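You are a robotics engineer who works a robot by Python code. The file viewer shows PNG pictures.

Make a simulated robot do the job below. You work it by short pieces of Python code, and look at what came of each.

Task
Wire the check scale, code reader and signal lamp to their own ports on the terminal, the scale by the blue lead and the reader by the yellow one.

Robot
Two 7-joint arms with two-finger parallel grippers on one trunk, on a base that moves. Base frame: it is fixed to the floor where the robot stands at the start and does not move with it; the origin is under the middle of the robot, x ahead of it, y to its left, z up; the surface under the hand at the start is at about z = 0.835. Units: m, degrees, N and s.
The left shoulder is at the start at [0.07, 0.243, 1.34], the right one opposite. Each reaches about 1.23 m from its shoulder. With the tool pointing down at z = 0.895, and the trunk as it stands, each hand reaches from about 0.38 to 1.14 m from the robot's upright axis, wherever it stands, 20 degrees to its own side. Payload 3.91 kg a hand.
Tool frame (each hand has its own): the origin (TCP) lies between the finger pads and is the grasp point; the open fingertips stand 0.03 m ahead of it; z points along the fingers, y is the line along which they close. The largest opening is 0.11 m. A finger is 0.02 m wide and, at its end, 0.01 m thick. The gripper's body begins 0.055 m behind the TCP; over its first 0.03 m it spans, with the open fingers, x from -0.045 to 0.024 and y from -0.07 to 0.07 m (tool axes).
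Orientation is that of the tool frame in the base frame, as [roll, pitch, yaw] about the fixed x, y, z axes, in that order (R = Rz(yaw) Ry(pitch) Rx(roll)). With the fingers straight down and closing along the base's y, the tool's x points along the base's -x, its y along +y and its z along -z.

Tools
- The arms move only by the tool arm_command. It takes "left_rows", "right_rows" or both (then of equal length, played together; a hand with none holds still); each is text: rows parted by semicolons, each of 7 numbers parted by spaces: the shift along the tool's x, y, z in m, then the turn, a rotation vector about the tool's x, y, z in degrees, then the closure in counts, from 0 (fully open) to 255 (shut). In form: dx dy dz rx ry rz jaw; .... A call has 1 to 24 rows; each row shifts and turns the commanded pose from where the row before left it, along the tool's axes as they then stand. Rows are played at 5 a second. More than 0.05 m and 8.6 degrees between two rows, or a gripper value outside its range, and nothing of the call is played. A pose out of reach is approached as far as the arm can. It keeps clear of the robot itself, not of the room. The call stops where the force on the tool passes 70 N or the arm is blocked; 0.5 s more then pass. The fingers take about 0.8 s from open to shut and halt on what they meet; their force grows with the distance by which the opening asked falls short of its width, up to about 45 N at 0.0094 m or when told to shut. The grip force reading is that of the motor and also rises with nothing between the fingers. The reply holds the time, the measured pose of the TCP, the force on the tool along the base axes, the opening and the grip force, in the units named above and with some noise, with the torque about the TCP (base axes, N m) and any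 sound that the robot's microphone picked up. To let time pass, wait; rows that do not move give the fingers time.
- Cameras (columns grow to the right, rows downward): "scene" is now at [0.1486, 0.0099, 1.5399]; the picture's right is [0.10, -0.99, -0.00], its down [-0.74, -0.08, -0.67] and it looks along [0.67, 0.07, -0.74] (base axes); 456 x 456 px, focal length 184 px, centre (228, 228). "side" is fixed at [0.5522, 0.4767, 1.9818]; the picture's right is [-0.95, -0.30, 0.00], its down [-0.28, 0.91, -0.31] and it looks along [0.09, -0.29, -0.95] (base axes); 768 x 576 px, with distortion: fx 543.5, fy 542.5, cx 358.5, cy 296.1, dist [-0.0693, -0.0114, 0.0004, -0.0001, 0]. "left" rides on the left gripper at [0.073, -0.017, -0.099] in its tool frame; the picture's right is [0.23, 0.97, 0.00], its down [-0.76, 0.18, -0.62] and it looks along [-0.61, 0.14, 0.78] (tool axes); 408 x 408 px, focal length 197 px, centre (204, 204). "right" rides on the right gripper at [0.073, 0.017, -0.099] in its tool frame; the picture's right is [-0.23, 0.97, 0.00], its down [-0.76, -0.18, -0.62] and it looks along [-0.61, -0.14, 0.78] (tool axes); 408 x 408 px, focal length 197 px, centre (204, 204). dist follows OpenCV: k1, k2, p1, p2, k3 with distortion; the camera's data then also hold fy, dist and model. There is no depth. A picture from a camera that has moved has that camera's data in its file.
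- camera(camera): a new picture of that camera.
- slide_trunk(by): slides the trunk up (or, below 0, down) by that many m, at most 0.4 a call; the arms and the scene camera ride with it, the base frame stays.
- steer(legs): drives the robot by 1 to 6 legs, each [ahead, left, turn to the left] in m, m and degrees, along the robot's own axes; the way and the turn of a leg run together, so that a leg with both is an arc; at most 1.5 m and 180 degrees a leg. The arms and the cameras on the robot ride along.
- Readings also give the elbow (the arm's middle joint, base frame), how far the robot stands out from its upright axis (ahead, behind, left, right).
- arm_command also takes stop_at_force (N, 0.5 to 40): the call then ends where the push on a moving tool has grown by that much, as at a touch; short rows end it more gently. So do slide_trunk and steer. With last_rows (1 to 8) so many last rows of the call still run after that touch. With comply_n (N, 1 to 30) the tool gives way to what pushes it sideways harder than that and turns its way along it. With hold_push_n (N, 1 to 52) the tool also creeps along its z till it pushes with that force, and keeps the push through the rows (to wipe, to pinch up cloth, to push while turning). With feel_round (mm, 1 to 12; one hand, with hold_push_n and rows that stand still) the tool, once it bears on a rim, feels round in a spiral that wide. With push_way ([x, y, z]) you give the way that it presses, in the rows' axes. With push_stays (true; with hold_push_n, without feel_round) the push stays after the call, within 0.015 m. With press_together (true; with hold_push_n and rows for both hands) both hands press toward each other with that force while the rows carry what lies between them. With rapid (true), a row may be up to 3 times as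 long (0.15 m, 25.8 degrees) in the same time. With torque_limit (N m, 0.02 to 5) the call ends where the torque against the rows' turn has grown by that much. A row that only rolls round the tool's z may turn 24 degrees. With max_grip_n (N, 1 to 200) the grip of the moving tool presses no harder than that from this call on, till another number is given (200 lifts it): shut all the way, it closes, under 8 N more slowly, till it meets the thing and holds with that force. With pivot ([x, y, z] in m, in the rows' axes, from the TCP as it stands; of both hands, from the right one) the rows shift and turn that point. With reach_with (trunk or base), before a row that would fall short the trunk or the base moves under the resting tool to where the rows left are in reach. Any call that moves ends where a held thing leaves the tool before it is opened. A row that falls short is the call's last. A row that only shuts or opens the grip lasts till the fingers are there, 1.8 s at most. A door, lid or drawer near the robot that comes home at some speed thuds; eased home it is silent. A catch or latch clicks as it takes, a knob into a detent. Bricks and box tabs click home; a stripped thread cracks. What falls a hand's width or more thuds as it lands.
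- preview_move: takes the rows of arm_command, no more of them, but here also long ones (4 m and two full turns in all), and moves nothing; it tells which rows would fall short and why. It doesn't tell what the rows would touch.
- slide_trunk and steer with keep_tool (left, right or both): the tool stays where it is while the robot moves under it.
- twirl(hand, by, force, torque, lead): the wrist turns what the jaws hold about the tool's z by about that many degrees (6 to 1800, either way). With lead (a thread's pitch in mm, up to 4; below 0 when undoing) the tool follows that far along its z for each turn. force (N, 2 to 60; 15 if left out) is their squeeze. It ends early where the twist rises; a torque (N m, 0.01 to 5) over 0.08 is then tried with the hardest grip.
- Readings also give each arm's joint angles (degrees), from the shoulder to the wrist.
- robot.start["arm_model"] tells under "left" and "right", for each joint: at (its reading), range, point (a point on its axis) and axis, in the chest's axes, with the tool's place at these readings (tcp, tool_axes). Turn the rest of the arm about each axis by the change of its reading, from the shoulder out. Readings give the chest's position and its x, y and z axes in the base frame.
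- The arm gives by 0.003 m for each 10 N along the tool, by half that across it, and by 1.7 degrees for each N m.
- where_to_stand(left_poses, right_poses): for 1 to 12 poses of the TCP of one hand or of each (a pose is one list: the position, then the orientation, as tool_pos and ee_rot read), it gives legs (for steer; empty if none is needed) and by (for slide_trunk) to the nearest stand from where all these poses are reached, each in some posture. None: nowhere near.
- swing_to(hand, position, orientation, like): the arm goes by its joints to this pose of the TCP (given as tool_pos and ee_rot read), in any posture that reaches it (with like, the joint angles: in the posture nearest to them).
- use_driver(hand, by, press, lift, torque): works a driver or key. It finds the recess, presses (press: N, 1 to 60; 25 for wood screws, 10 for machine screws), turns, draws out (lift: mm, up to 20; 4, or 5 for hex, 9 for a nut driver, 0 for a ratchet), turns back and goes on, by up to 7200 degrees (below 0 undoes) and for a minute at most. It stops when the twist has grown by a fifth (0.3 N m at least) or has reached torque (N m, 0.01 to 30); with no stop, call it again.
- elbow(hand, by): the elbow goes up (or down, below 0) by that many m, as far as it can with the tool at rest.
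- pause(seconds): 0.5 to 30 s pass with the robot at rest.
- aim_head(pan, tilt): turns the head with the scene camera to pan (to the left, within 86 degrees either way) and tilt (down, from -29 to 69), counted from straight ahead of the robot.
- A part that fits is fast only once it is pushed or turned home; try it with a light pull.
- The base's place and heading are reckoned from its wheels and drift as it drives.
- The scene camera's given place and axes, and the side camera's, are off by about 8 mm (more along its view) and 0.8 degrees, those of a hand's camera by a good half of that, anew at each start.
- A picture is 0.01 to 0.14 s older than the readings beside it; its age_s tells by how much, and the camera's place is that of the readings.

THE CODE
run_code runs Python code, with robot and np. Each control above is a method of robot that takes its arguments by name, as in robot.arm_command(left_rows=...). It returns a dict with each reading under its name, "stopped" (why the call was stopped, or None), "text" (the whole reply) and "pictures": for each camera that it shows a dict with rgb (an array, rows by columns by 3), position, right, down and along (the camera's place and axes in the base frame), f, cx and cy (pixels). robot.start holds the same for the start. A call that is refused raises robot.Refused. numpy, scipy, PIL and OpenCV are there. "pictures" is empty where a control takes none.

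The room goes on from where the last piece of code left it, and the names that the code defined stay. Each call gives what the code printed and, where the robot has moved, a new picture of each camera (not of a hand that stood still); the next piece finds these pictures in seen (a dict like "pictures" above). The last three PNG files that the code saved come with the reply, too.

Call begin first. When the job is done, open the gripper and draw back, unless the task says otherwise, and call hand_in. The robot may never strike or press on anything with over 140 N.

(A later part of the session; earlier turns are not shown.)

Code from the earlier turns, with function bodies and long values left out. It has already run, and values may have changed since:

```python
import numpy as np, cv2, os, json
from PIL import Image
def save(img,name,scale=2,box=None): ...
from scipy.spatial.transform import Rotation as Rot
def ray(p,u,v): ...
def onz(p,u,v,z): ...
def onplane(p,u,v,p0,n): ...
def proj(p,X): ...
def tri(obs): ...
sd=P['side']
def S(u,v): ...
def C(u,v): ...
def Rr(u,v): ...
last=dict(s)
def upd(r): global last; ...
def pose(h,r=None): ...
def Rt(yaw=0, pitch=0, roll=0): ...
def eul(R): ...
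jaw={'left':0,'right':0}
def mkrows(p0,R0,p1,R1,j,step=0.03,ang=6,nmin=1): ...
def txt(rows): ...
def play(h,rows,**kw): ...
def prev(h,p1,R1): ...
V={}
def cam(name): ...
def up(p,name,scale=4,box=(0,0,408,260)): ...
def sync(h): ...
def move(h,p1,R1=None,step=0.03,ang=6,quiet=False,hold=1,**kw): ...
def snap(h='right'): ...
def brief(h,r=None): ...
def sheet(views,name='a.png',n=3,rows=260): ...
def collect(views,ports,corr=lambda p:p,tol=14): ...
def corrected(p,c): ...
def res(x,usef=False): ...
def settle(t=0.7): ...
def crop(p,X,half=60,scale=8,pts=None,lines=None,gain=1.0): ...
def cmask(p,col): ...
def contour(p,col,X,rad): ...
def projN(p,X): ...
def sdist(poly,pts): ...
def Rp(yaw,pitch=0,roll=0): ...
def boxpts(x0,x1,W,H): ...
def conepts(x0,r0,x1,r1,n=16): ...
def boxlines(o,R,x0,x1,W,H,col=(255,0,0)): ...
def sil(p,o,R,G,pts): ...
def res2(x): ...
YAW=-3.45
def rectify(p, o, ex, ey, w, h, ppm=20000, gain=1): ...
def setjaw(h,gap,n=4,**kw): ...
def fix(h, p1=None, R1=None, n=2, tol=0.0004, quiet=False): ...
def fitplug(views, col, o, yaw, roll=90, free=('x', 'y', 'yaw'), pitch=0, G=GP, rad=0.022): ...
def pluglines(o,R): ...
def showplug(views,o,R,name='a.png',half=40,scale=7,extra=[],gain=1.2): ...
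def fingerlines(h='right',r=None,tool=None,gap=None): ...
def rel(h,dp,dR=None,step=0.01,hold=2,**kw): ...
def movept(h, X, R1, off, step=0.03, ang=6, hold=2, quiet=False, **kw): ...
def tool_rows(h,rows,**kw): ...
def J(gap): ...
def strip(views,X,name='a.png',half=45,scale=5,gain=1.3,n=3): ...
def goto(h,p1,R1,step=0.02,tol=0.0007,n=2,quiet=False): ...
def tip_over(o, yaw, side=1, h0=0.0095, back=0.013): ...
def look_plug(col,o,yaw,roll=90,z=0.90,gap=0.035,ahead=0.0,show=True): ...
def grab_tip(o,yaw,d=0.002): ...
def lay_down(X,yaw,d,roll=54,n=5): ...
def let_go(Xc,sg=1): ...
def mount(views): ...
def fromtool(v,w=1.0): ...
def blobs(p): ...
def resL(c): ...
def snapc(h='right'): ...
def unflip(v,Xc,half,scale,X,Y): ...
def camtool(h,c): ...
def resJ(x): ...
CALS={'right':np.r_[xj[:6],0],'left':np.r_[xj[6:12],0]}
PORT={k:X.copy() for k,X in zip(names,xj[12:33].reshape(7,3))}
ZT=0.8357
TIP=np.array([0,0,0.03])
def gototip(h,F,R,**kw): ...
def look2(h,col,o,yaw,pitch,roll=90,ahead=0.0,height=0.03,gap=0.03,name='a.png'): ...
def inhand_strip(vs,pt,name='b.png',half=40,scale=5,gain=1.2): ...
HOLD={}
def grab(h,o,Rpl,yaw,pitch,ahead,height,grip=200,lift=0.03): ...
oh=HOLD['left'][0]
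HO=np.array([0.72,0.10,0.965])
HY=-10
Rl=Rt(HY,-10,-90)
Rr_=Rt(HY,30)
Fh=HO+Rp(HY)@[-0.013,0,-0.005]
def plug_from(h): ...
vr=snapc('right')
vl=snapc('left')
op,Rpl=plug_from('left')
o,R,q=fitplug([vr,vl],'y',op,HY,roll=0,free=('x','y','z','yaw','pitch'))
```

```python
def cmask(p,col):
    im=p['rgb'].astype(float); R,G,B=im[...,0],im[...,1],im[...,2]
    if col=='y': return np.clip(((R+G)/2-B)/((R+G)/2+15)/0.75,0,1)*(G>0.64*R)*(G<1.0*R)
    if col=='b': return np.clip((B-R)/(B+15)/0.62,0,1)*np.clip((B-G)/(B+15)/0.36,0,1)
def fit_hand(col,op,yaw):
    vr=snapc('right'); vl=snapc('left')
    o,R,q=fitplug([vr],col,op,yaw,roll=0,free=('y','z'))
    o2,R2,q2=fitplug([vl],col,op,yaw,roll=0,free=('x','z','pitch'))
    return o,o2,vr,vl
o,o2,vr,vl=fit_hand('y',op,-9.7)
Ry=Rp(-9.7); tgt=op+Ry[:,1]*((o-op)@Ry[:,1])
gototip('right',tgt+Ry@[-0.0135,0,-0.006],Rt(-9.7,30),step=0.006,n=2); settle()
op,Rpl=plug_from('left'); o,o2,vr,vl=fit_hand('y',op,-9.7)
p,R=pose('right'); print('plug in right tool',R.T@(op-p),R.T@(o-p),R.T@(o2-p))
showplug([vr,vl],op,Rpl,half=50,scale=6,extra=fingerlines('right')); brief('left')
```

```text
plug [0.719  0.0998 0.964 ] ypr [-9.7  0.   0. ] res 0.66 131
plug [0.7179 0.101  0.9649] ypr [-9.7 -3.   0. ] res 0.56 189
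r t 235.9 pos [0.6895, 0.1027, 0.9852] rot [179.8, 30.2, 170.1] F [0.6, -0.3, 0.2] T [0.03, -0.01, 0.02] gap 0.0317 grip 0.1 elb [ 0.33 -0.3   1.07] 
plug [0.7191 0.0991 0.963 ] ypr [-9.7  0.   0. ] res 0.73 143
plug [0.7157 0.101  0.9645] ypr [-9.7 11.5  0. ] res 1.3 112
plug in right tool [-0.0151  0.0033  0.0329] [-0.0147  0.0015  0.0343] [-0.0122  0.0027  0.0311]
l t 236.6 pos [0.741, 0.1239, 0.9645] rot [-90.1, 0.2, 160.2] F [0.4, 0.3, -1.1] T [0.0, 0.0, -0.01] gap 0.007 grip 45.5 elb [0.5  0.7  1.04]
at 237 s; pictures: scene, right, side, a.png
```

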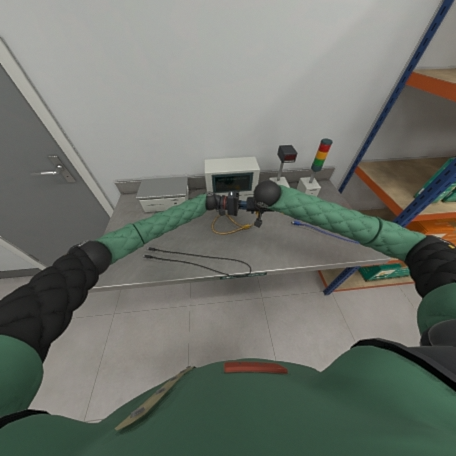

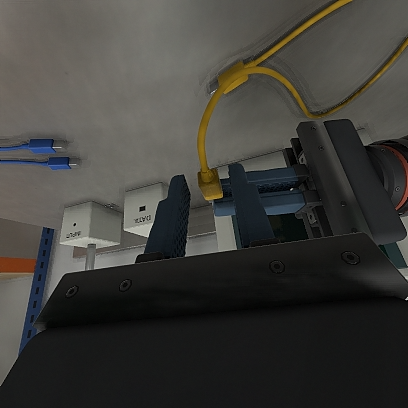

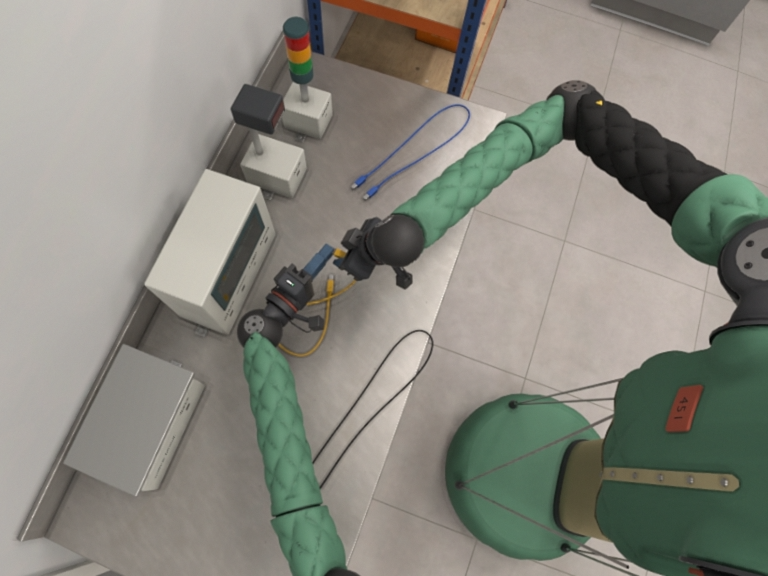

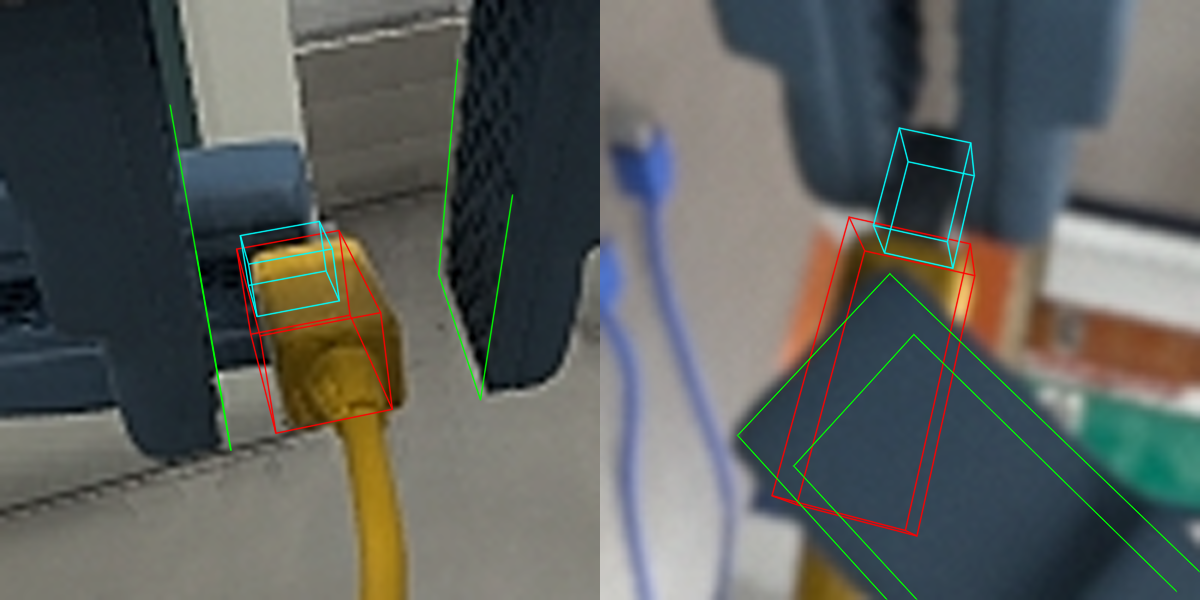

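```python
tool_rows('right',[[0,0.0015,0,0,0,0,jaw['right']]]+[[0]*6+[jaw['right']]]*2); brief('right')
setjaw('right',0,n=6,max_grip_n=200); brief('right'); brief('left')
op,Rpl=plug_from('left'); p,R=pose('right'); oh=R.T@(op-p); print(oh); oh[1]=0
HOLD['right']=(oh,Rt(0,30).T)
v1=snapc('right')
setjaw('left',0.025,n=4); brief('right')
sync('left'); p,R=pose('left')
move('left',p-0.03*R[:,2]-0.0*R[:,0],step=0.01); setjaw('left',0.11,n=4); settle()
vr=snapc('right'); vl=snapc('left'); op,Rpl=plug_from('right')
showplug([v1,vr,vl],op,Rpl,half=40,scale=6,extra=fingerlines('right')); brief('right')
```

```text
r t 237.3 pos [0.6913, 0.1047, 0.9861] rot [179.8, 30.2, 170.1] F [-0.2, 0.3, -0.3] T [-0.03, -0.04, -0.01] gap 0.0317 grip 0.0 elb [ 0.33 -0.3   1.07] 
r t 239.1 pos [0.6899, 0.1062, 0.9845] rot [-179.5, 30.2, 170.4] F [-0.5, 0.4, 0.4] T [-0.03, -0.01, 0.0] gap 0.0136 grip 44.6 elb [ 0.33 -0.3   1.07] 
l t 239.1 pos [0.741, 0.1239, 0.9645] rot [-90.1, 0.2, 160.2] F [0.0, -0.2, -0.2] T [0.06, -0.04, -0.01] gap 0.007 grip 44.8 elb [0.5  0.7  1.04] 
[-0.0156 -0.      0.0323]
r t 240.5 pos [0.6899, 0.1062, 0.9844] rot [-179.6, 30.1, 170.4] F [0.7, 0.1, 0.6] T [0.04, 0.02, -0.02] gap 0.0136 grip 45.1 elb [ 0.33 -0.3   1.07] 
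l t 241.6 pos [0.7508, 0.1504, 0.9639] rot [-90.1, 0.1, 160.2] F [0.2, 0.8, 0.5] T [-0.01, 0.0, 0.02] gap 0.0246 grip 0.1 elb [0.49 0.71 1.03] 
r t 243.8 pos [0.69, 0.1062, 0.9844] rot [-179.6, 30.1, 170.4] F [0.1, -0.6, -0.3] T [0.0, 0.01, -0.03] gap 0.0136 grip 45.4 elb [ 0.33 -0.3   1.08]
at 244 s; pictures: scene, right, left, side, a.png
```

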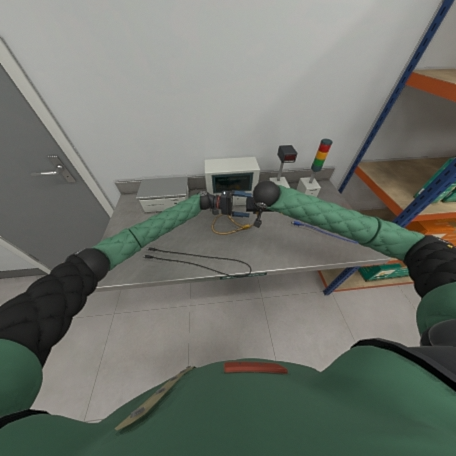

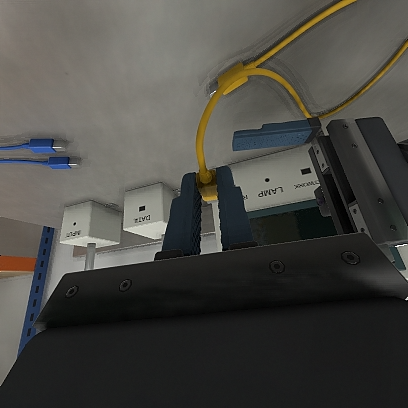

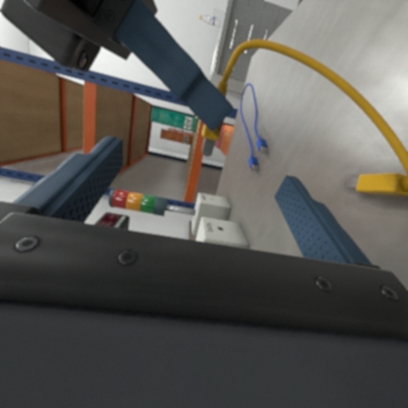

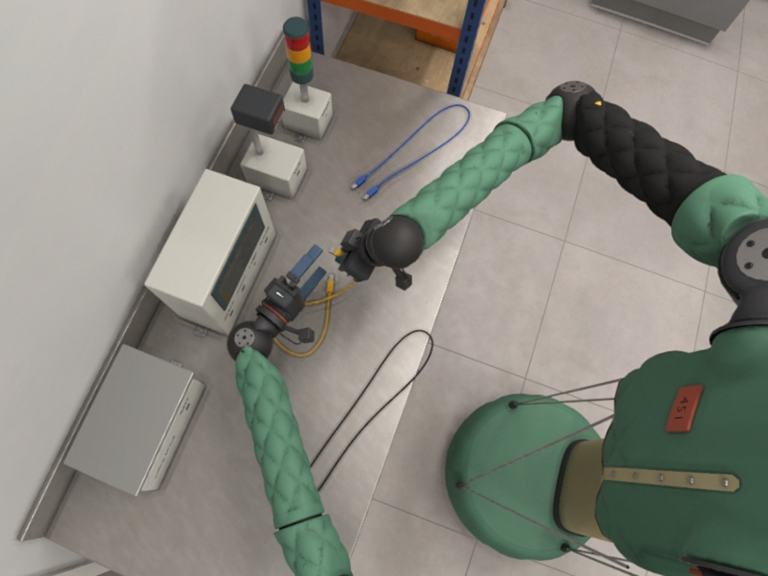

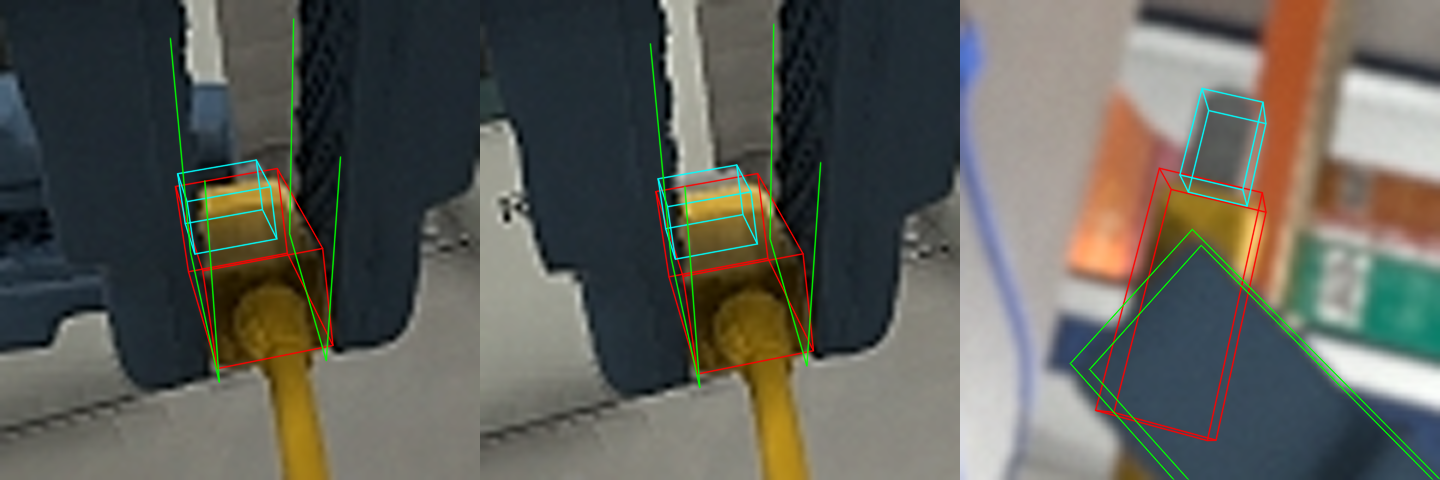

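```python
def sideview(v,op,Rpl,name='a.png'):
    im=rectify(v,op-0.012*Rpl[:,0],Rpl[:,0],Rpl[:,2],0.07,0.034,16000,1.3)
    H,W=im.shape[:2]; f=lambda x,z:(int(W/2+(x+0.012)*16000),int(H/2-z*16000))
    cv2.line(im,f(-0.05,0),f(0.02,0),(0,255,255),1)
    cv2.rectangle(im,f(0,0.004),f(0.013,-0.004),(255,0,0),1); cv2.rectangle(im,f(-0.027,0.0064),f(0,-0.0064),(255,0,0),1)
    return im
ims=[sideview(vl,op,Rpl)]
sync('left'); p,R=pose('left')
move('left',p+Rp(HY)@[0.05,-0.005,-0.017],step=0.02); settle(); vl2=snapc('left'); op,Rpl=plug_from('right')
print('cam in plug frame',Rpl.T@(vl['position']-op),Rpl.T@(vl2['position']-op))
ims.append(sideview(vl2,op,Rpl)); Image.fromarray(np.vstack(ims)).save('a.png')
```

```text
STOPPED stopped in row 4 (left hand): the arm was blocked (hand on something outside); the commanded pose is now the measured one
l t 245.1 pos [0.7979, 0.1376, 0.948] rot [-89.6, -0.1, 160.2] F [-0.9, -0.1, 0.9] T [-0.02, 0.02, 0.01] gap 0.1099 grip 0.0 elb [0.49 0.66 1.01] stop stopped in row 4 (left hand): the arm was blocked (hand on something outside); the commanded pose is now the measured one
cam in plug frame [-0.0243  0.1559  0.0174] [0.024  0.152  0.0016]
at 246 s; pictures: scene, left, side, a.png
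```

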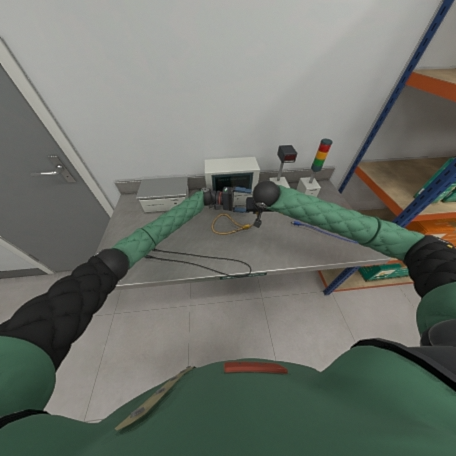

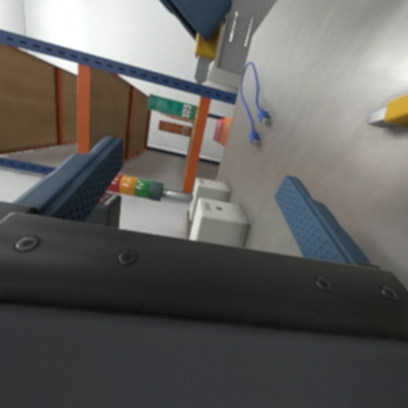

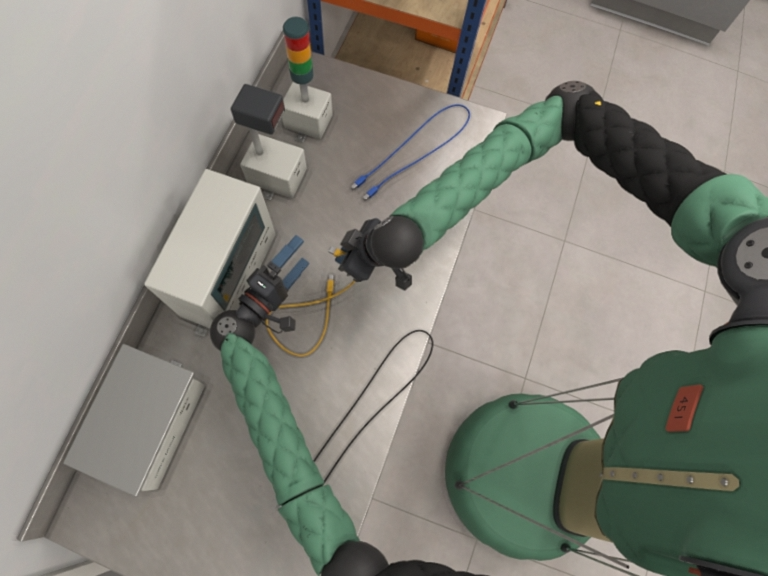

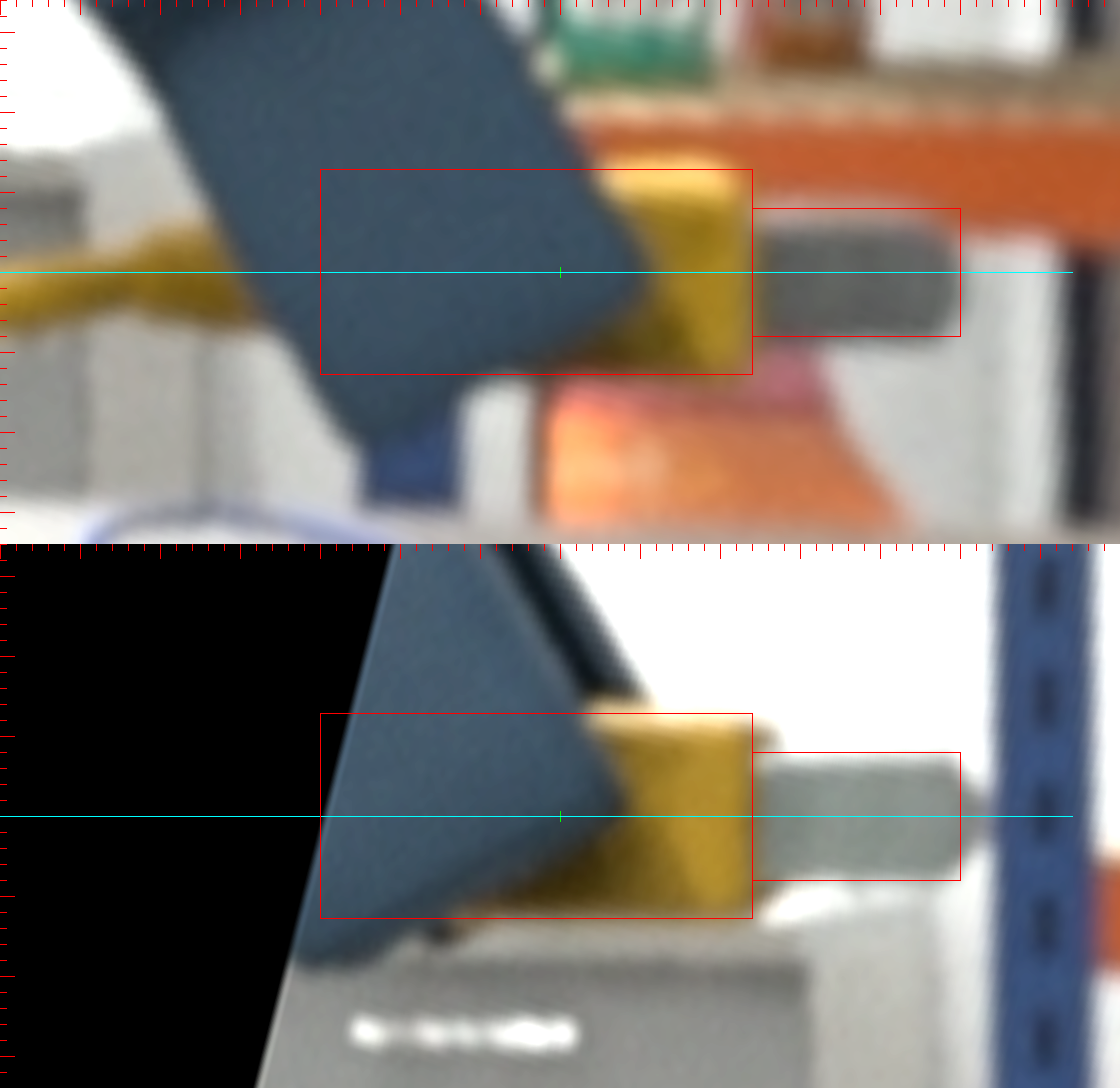

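```python
sync('left'); p,R=pose('left')
move('left',p+[-0.06,0.01,0.02],step=0.01); print([l for l in last['text'].split('\n') if 'lean' in l or 'stop' in l or 'sound' in l])
sd2=cam('side')
d=np.abs(sd2['rgb'].astype(int)-sd['rgb'].astype(int)).max(2)
Image.fromarray(cv2.resize(np.hstack([sd['rgb'][0:400,100:400],sd2['rgb'][0:400,100:400],np.repeat(np.clip(d[0:400,100:400,None]*4,0,255).astype(np.uint8),3,2)]),None,fx=1.5,fy=1.5)).save('a.png')
# device boxes, in the table frame
Rw=Rp(-3.45); OW=PORT['tL'].copy(); OW[2]=0
def tw(X): return (np.array(X)-OW)@Rw
for k in PORT: print(k,tw(PORT[k]))
print('term top L',tw(tri([S(404,764),C(348,166)])[0]),'R',tw(tri([S(549,467),C(566,184)])[0]))
print('reader head',tw(tri([S(572,301),C(663,141)])[0]),tw(tri([S(607,240),C(722,143)])[0]),tw(tri([S(515,211),C(722,103)])[0]))
print('lamp top',tw(tri([S(640,66),(V['rack'],389/2.5,556/2.5)])[0]))
print('scale top',tw(tri([S(384,933),C(283,237)])[0]))
```

```text
l t 247.6 pos [0.7363, 0.149, 0.9672] rot [-89.8, 0.0, 160.3] F [-1.4, -0.5, 0.6] T [0.02, 0.01, 0.01] gap 0.1099 grip 0.0 elb [0.46 0.71 1.  ] 
['stops so far: 2']
lamp [ 0.0002 -0.4101  0.886 ]
reader [-0.0003 -0.2403  0.8861]
tR [-0.0002 -0.0601  0.8856]
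tL [0.     0.     0.8855]
tN [-0.0006  0.0601  0.8858]
tS [-0.0008  0.1201  0.8858]
scale [0.0002 0.3305 0.8854]
term top L [0.0054 0.1404 1.0684] R [ 0.0074 -0.1169  1.0668]
reader head [ 0.0248 -0.2224  1.123 ] [ 0.0219 -0.2831  1.1263] [ 0.0979 -0.2821  1.1322]
lamp top [ 0.0519 -0.425   1.1578]
scale top [0.0057 0.2491 0.954 ]
at 248 s; pictures: scene, left, side, a.png
```

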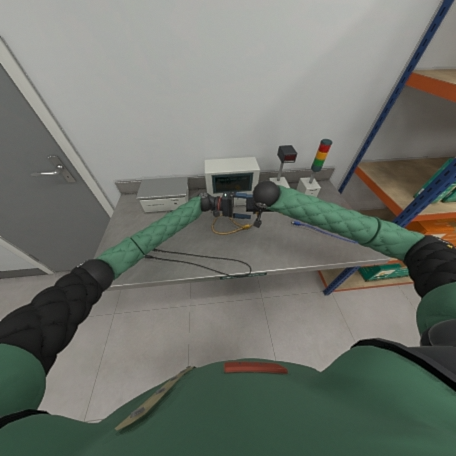

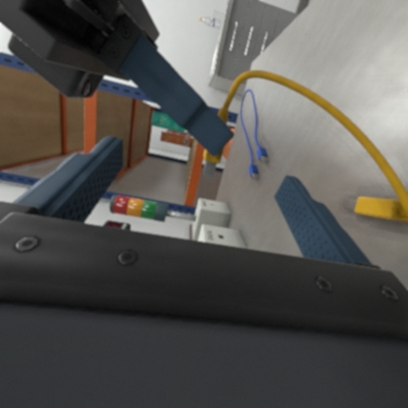

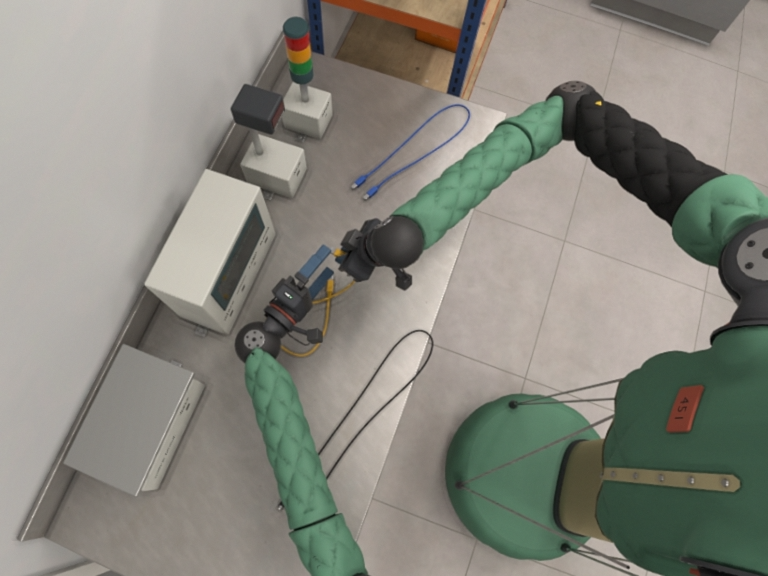

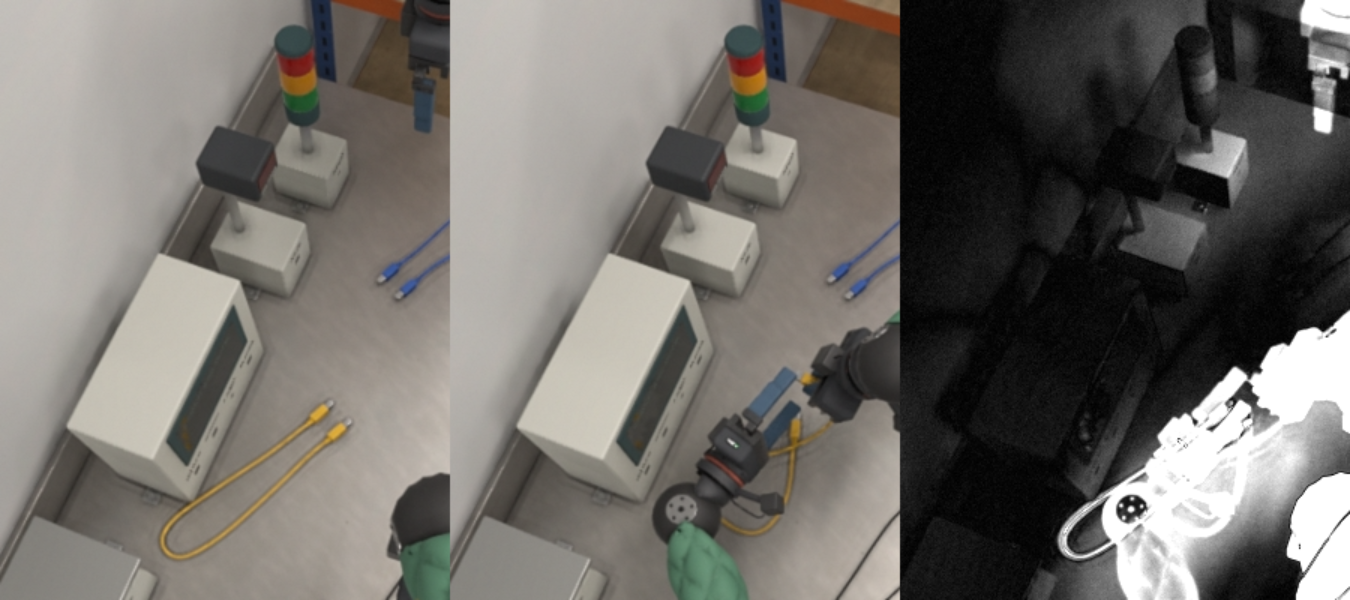

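```python
BOX={'term':([-0.001,-0.10,0.8],[0.16,0.158,1.06]),'scale':([-0.001,0.27,0.8],[0.2,0.52,0.945]),'rbase':([0,-0.285,0.8],[0.11,-0.195,0.92]),
'rhead':([0.008,-0.285,0.92],[0.11,-0.195,1.13]),'lbase':([0,-0.45,0.8],[0.08,-0.37,0.925]),'ltower':([0.012,-0.44,0.92],[0.075,-0.38,1.16]),
'rack':([-0.32,-2,0],[0.3,-0.725,2.2]),'wall':([0.2,-2,0],[1,2,3]),'table':([-0.415,-0.63,0.79],[0.2,0.8,0.8357])}
def handpts(h):
    P=[([0,0,-0.19],0.052,'wrist'),([0,0,-0.14],0.042,'neck'),([0.078,0.018 if h=='right' else -0.018,-0.106],0.028,'cam')]
    P+=[([x,y,z],0.0,'body') for x in (-0.045,0.028) for y in (-0.07,-0.035,0,0.035,0.07) for z in (-0.055,-0.085,-0.115)]
    return P
def boxd(X,b):
    lo,hi=np.array(b[0]),np.array(b[1]); d=np.maximum(lo-X,X-hi)
    return np.linalg.norm(np.maximum(d,0))+min(d.max(),0)
def clearance(h,p,R,elbow=None):
    best=(9,'','')
    pts=[(p+R@np.array(a),r,n) for a,r,n in handpts(h)]
    if elbow is not None:
        w=p+R@np.array([0,0,-0.19])
        pts+=[(w+(np.array(elbow)-w)*t,0.045+0.02*t,'forearm') for t in np.linspace(0.1,1,10)]
    for X,r,n in pts:
        Xt=tw(X)
        for k,b in BOX.items():
            d=boxd(Xt,b)-r
            if d<best[0]: best=(round(float(d),4),n,k)
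    return best
class Unsafe(Exception): pass
MINC=0.006
def play(h,rows,**kw):
    for i in range(0,len(rows),8 if not kw else 24):
        part=rows[i:i+(8 if not kw else 24)]
        p,R=pose(h); c0=clearance(h,p,R,last[h+'_elbow'])
        for w in part:
            p=p+R@np.array(w[:3]); R=R@Rot.from_rotvec(np.radians(w[3:6])).as_matrix()
            c=clearance(h,p,R,last[h+'_elbow'])
            if c[0]<MINC and c[0]<c0[0]-0.0005: sync(h); raise Unsafe(str((h,c,p)))
        r=upd(robot.arm_command(**{h+'_rows':txt(part)},**kw))
        for l in r['text'].split('\n'):
            if any(s_ in l for s_ in ('lean','sound','click','thud','crack','short','felt','feel')) and not (r['stopped'] and l in r['stopped']): print('NOTE',l)
        if r['stopped']: print('STOPPED',r['stopped']); break
    return r
for h in ('left','right'): print(clearance(h,*pose(h),last[h+'_elbow']))
sync('left'); p,R=pose('left')
move('left',p+[-0.03,0.12,0.06],hold=0)
move('left',[0.68,0.40,1.02],Rt(-30,10,-20),hold=1)
def plugto(X,yaw=YAW,step=0.02,tol=0.0005,n=2,quiet=False,pitch=0):
    h='right'; oh,Rh=HOLD[h]; R=Rp(yaw,pitch)@Rh.T
    return goto(h,np.array(X)-R@oh,R,step=step,tol=tol,n=n,quiet=quiet)
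def rel_port(k):
    op,Rpl=plug_from('right'); return (op-PORT[k])@Rw, Rot.from_matrix(Rw.T@Rpl).as_euler('xyz',degrees=True)
plugto(PORT['tR']+Rw@[-0.06,0,0.02],n=0)
plugto(PORT['tR']+Rw@[-0.035,0,0.0]); settle(); print(rel_port('tR'),clearance('right',*pose('right'),last['right_elbow']))
vr=snapc('right'); op,Rpl=plug_from('right')
def portlines(k,col=(255,0,255)):
    w,hh=(0.0133,0.0093) if k not in ('tL','lamp') else (0.0068,0.0068)
    P=[PORT[k]+Rw@[0,a*w/2,b*hh/2] for a,b in ((1,1),(1,-1),(-1,-1),(-1,1))]
    return [(P[i],P[(i+1)%4],col) for i in range(4)]
showplug([vr],op,Rpl,half=45,scale=9,extra=portlines('tR'))
```

```text
(0.0489, 'wrist', 'term')
(0.1731, 'cam', 'table')
l t 249.1 pos [0.7066, 0.2677, 1.0276] rot [-89.8, 0.0, 160.3] F [0.3, 0.5, 1.0] T [0.04, -0.01, 0.0] gap 0.1099 grip 0.0 elb [0.43 0.82 1.02] 
l t 252.4 pos [0.6815, 0.3995, 1.0207] rot [-159.5, 9.6, 153.6] F [0.3, 0.0, -0.3] T [-0.04, 0.0, 0.02] gap 0.1099 grip 0.2 elb [0.47 0.93 1.24] 
r t 254.9 pos [0.7984, 0.0928, 0.9277] rot [-179.8, 30.1, 176.8] F [-0.3, 0.2, -0.1] T [-0.04, 0.02, 0.0] gap 0.0136 grip 45.2 elb [ 0.36 -0.28  1.07] 
r t 257.8 pos [0.8217, 0.0942, 0.9052] rot [179.8, 29.8, 176.2] F [-0.2, -0.3, -0.3] T [0.01, -0.01, 0.0] gap 0.0136 grip 45.1 elb [ 0.37 -0.26  1.06] 
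(array([-0.0356,  0.0012, -0.0007]), array([ 0.1736,  0.1998, -0.25  ])) (0.0524, 'body', 'term')
at 259 s; pictures: scene, right, left, side, a.png
```

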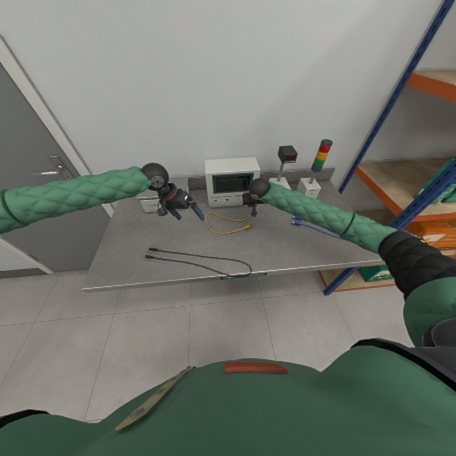

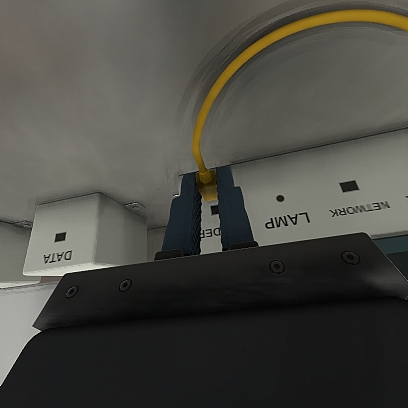

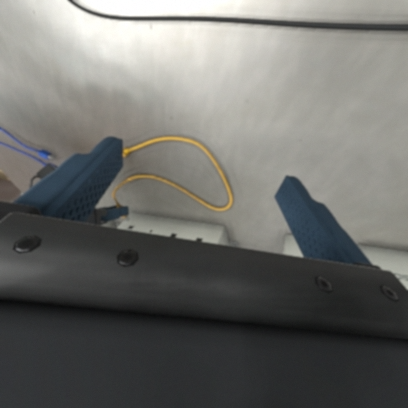

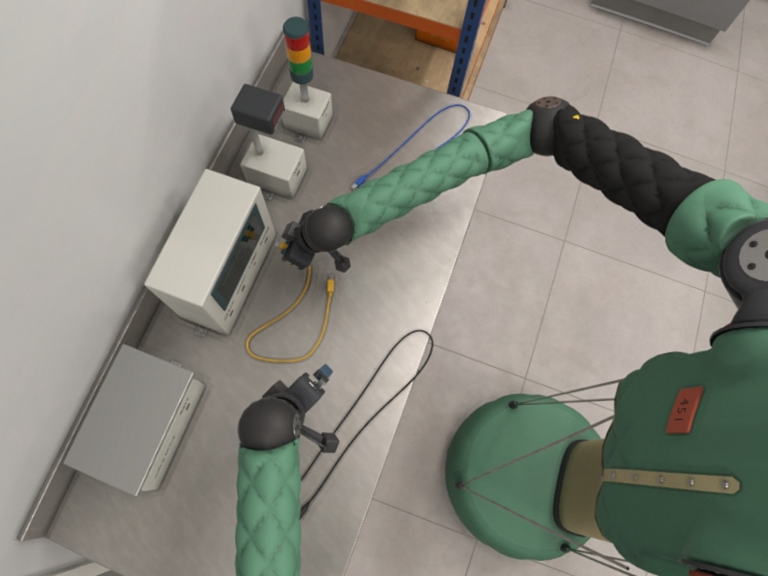

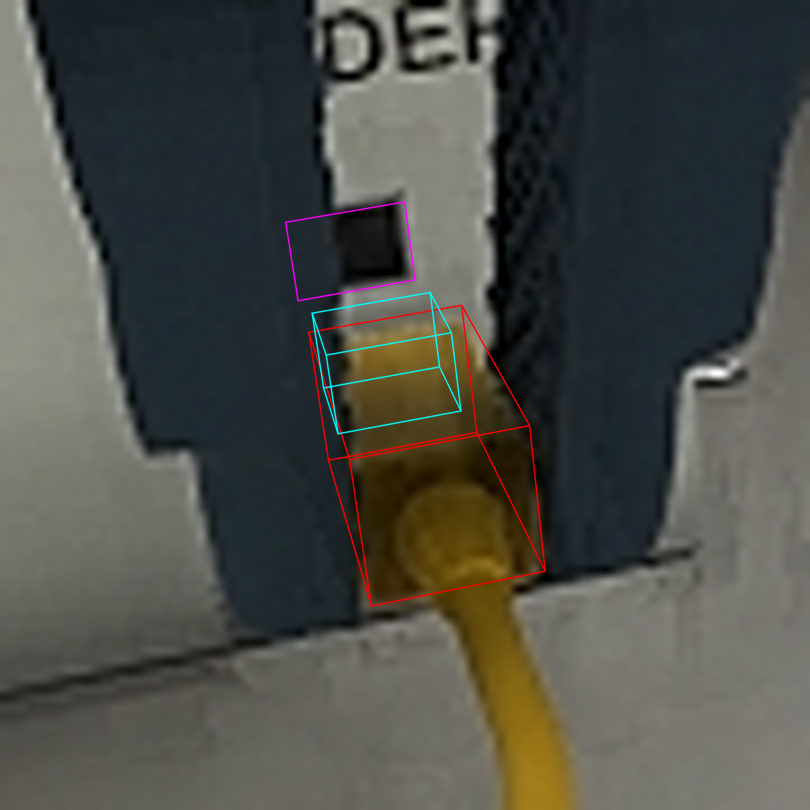

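```python
def servo(k,x,dy=0,dz=0,n=8,tol=0.00035,gain=0.7,verbose=True):
    h='right'
    for i in range(n):
        e,a=rel_port(k); err=np.array([x,dy,dz])-e
        if verbose: print(i,np.round(e*1000,1),np.round(a,1),last['right_contact_force'])
        if abs(err[1])<tol and abs(err[2])<tol and abs(err[0])<0.0012: break
        p,R=pose(h); d=R.T@(Rw@err); d=d*(gain if np.linalg.norm(err)<0.003 else 1)
        m=int(np.ceil(np.linalg.norm(d)/0.005))
        r=play(h,[list(d/m)+[0,0,0,jaw[h]]]*m+[[0]*6+[jaw[h]]]*2)
        if r['stopped']: break
    sync(h); e,a=rel_port(k); print('at',np.round(e*1000,1),np.round(a,1))
servo('tR',-0.017,0,0.0004)
```

```text
0 [-35.6   1.2  -0.7] [ 0.2  0.2 -0.2] [-0.6, 0.9, 0.0]
1 [-15.9  -0.1  -1.7] [ 0.2  0.2 -0.2] [0.3, 0.6, -0.1]
2 [-17.2  -1.7   0.4] [ 0.2  0.2 -0.2] [-0.3, -0.2, -0.3]
3 [-16.6   1.2   0.7] [ 0.2  0.2 -0.2] [0.0, 0.2, -0.2]
4 [-15.4  -1.3  -0.8] [ 0.2  0.2 -0.2] [-0.2, -0.8, 0.9]
5 [-18.8   0.8   0.4] [ 0.2  0.2 -0.2] [0.0, -0.2, -0.5]
6 [-17.2   0.6   1.7] [ 0.2  0.2 -0.2] [-0.4, 0.5, 0.6]
7 [-16.9   0.1   1.3] [ 0.2  0.2 -0.2] [-0.3, -0.3, -0.8]
at [-16.5  -0.3  -1. ] [ 0.2  0.2 -0.2]
at 265 s; pictures: scene, right, side
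```

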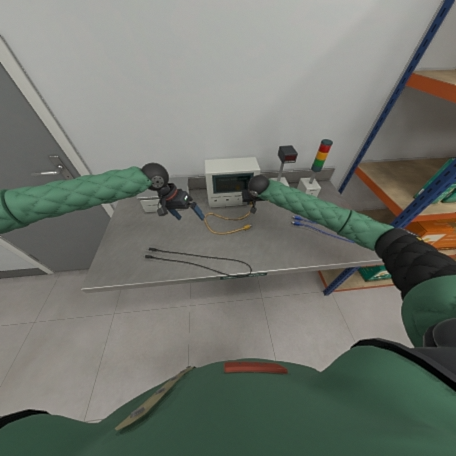

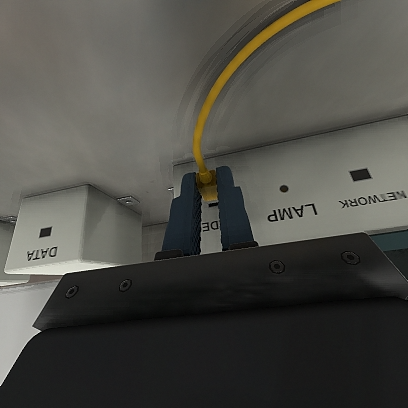

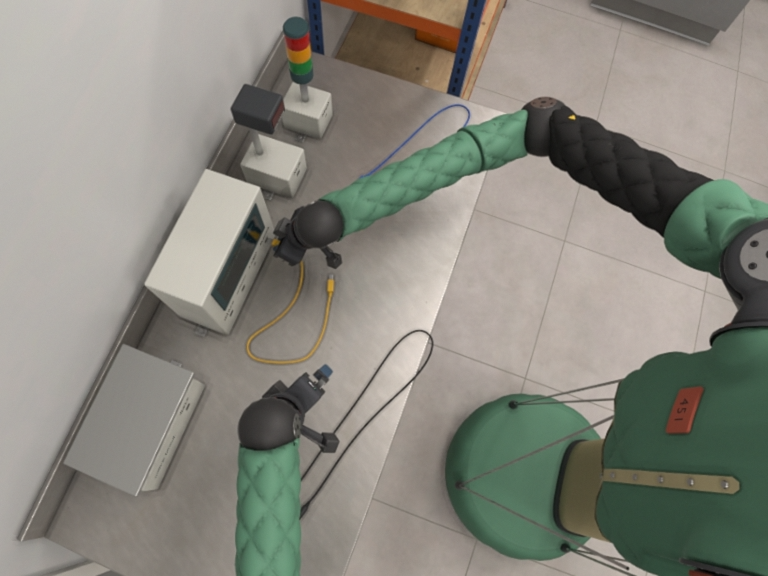

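```python
def vis_off(v,keys=('tL','tN','reader'),verbose=False):
    # translation of the camera (table frame y,z) that best explains the port blobs
    B=blobs(v); out=[]
    for k in keys:
        uv=proj(v,PORT[k]); d=np.linalg.norm(B[:,:2]-uv,axis=1); j=d.argmin()
        if d[j]<6:
            X=onplane(v,B[j,0],B[j,1],PORT[k],Rw[:,0]); out.append((k,(PORT[k]-X)@Rw))
    return out
def show_state(k,tag=''):
    v=snapc('right'); e,a=rel_port(k); o_=vis_off(v)
    raw=corrected(v['raw'],CALS['right'])
    print(tag,np.round(e*1000,1),'| vis',[(n,np.round(d[1:]*1000,1).tolist()) for n,d in o_],'| cam-tool',np.round((raw['position']-v['position'])@Rw*1000,1))
show_state('tR','now')
for i in range(2): settle(0.5); show_state('tR','pause')
for i in range(3): play('right',[[0]*6+[255]]*3); show_state('tR','zero')
p,R=pose('right')
for i in range(6): play('right',[list(R.T@[0,0,0.0003])+[0,0,0,255]]+[[0]*6+[255]]*2); show_state('tR','up.3')
```

```text
now [-16.5  -0.3  -1. ] | vis [('tL', [-0.4, 1.1]), ('tN', [-0.3, 1.2]), ('reader', [0.4, 1.2])] | cam-tool [ 1.2 -1.1  0.5]
pause [-16.5  -0.2  -1. ] | vis [('tL', [-0.4, 1.1]), ('tN', [-0.3, 1.2]), ('reader', [0.3, 1.2])] | cam-tool [ 1.2 -1.1  0.6]
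pause [-16.5  -0.2  -1. ] | vis [('tL', [-0.4, 1.1]), ('tN', [-0.3, 1.2]), ('reader', [0.4, 1.2])] | cam-tool [ 1.2 -1.1  0.6]
zero [-16.5  -0.2  -1. ] | vis [('tL', [-0.4, 1.1]), ('tN', [-0.3, 1.2]), ('reader', [0.4, 1.2])] | cam-tool [ 1.2 -1.1  0.6]
zero [-16.5  -0.2  -1. ] | vis [('tL', [-0.4, 1.1]), ('tN', [-0.3, 1.2]), ('reader', [0.3, 1.2])] | cam-tool [ 1.2 -1.1  0.6]
zero [-16.5  -0.2  -1. ] | vis [('tL', [-0.4, 1.1]), ('tN', [-0.4, 1.2]), ('reader', [0.3, 1.2])] | cam-tool [ 1.2 -1.1  0.6]
up.3 [-16.5  -0.2  -1. ] | vis [('tL', [-0.4, 1.1]), ('tN', [-0.3, 1.2]), ('reader', [0.3, 1.2])] | cam-tool [ 1.2 -1.1  0.6]
up.3 [-17.    0.4   1.3] | vis [('tL', [-1.3, 0.4]), ('tN', [-1.4, 0.5]), ('reader', [0.2, 0.5])] | cam-tool [ 0.1 -1.2 -0.4]
up.3 [-17.    0.4   1.2] | vis [('tL', [-1.3, 0.4]), ('tN', [-1.4, 0.5]), ('reader', [0.2, 0.5])] | cam-tool [ 0.1 -1.2 -0.3]
up.3 [-17.    0.4   1.2] | vis [('tL', [-1.3, 0.4]), ('tN', [-1.4, 0.5]), ('reader', [0.2, 0.5])] | cam-tool [ 0.1 -1.2 -0.3]
up.3 [-16.8  -0.3   0.8] | vis [('tL', [-0.4, 0.7]), ('tN', [-0.1, 0.7]), ('reader', [-0.5, 0.8])] | cam-tool [0.9 0.4 1.8]
up.3 [-16.5  -0.    1.3] | vis [('tL', [-0.4, 0.6]), ('tN', [-0.1, 0.7]), ('reader', [-0.4, 0.7])] | cam-tool [0.9 0.4 1.7]
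at 272 s; pictures: scene, side
```

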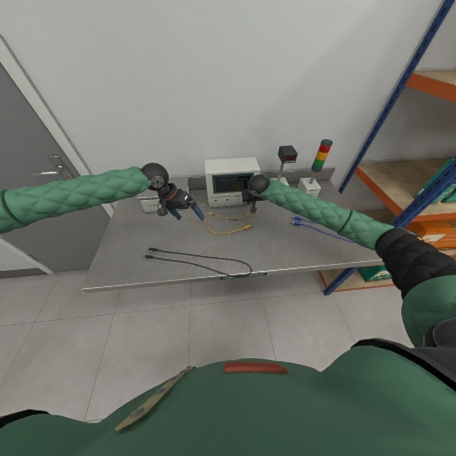

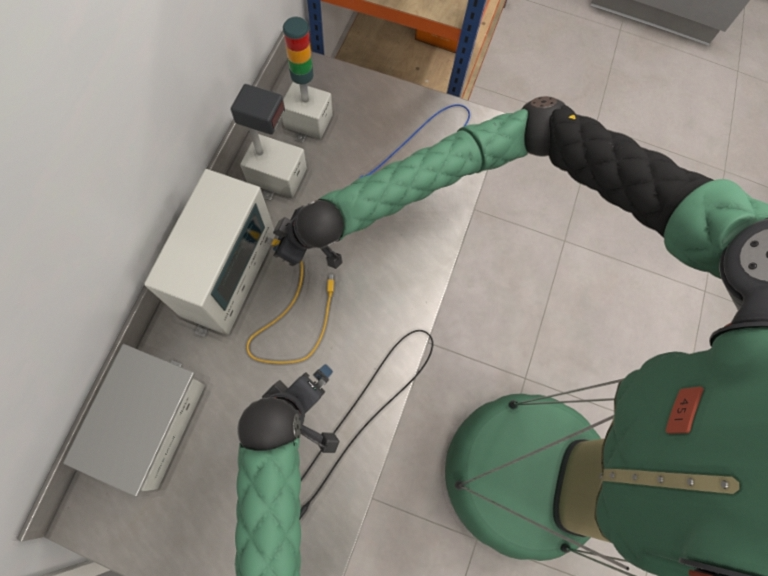

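```python
NB={'tR':('tL','tN','reader'),'tL':('tN','tR','tS'),'tS':('tN','tL','scale'),'reader':('tR','lamp'),'lamp':('reader',),'scale':('tS',)}
def vis_rel(k):
    v=snapc('right'); e,a=rel_port(k); o_=vis_off(v,NB[k]+(k,))
    if o_:
        w=np.array([1/(0.03+np.linalg.norm(PORT[n]-PORT[k])) for n,d in o_]); d=sum(wi*d for wi,(n,d) in zip(w,o_))/w.sum()
    else: d=np.zeros(3)
    return e+d,a,v,[n for n,_ in o_]
def shift(d,step=0.005,hold=2,**kw):
    h='right'; p,R=pose(h); dd=R.T@(Rw@np.array(d,float)); m=int(max(1,np.ceil(np.linalg.norm(dd)/step-1e-6)))
    r=play(h,[list(dd/m)+[0,0,0,jaw[h]]]*m+[[0]*6+[jaw[h]]]*hold,**kw); sync(h); return r
def servo(k,x,dy=0,dz=0,n=4,tol=0.0005):
    for i in range(n+1):
        e,a,v,used=vis_rel(k); err=np.array([x,dy,dz])-e
        print(i,np.round(e*1000,1),np.round(a,1),used)
        if i==n or (abs(err[1])<tol and abs(err[2])<tol and abs(err[0])<0.002): break
        if abs(err[0])<0.002: err[0]=0
        if shift(err*(0.8 if np.linalg.norm(err)<0.003 else 1))['stopped']: break
def state(k):
    e,a,v,used=vis_rel(k); p,R=pose('right')
    print('plug face rel port mm',np.round(e*1000,1),'ang',np.round(a,1),'F',np.round(np.array(last['right_contact_force'])@Rw,1),'T',last['right_wrist_torque'],'gap',last['right_finger_gap']); return v
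servo('tR',-0.017,0,0.0004)
r=shift([0.020,0,0],step=0.001,hold=0,stop_at_force=12); print(r['text'].split('\n')[-4:]); settle(); v=state('tR')
op,Rpl=plug_from('right'); showplug([v],op,Rpl,half=45,scale=9,extra=portlines('tR'))
```

```text
0 [-16.5  -0.3   1.9] [ 0.2  0.2 -0.2] ['tL', 'tN', 'reader']
1 [-16.3  -0.5   0.2] [ 0.2  0.2 -0.2] ['tL', 'tN', 'reader']
2 [-16.3  -0.5   0.3] [ 0.2  0.2 -0.2] ['tL', 'tN', 'reader']
3 [-16.4   0.8   0.6] [ 0.2  0.2 -0.2] ['tL', 'tN', 'reader']
4 [-16.4   0.8   0.7] [ 0.2  0.2 -0.2] ['tL', 'tN', 'reader']
STOPPED stopped in row 18 (right hand): the force on the tool changed by as much as was asked; the commanded pose now lies on the row's line, as far along as the tool got
['chest axes: [[0.9999, 0.005, -0.0103], [-0.005, 1.0, 0.0005], [0.0103, -0.0005, 0.9999]]', 'head pan, tilt: [-10.0, 48.0]', 'stops so far: 2', "stopped in row 18 (right hand): the force on the tool changed by as much as was asked; the commanded pose now lies on the row's line, as far along as the tool got"]
plug face rel port mm [-2.5  0.1  1.2] ang [ 0.3  0.2 -0.3] F [ 6.1 -0.2  0.2] T [0.0, -0.06, 0.0] gap 0.0136
at 280 s; pictures: scene, right, side, a.png
```

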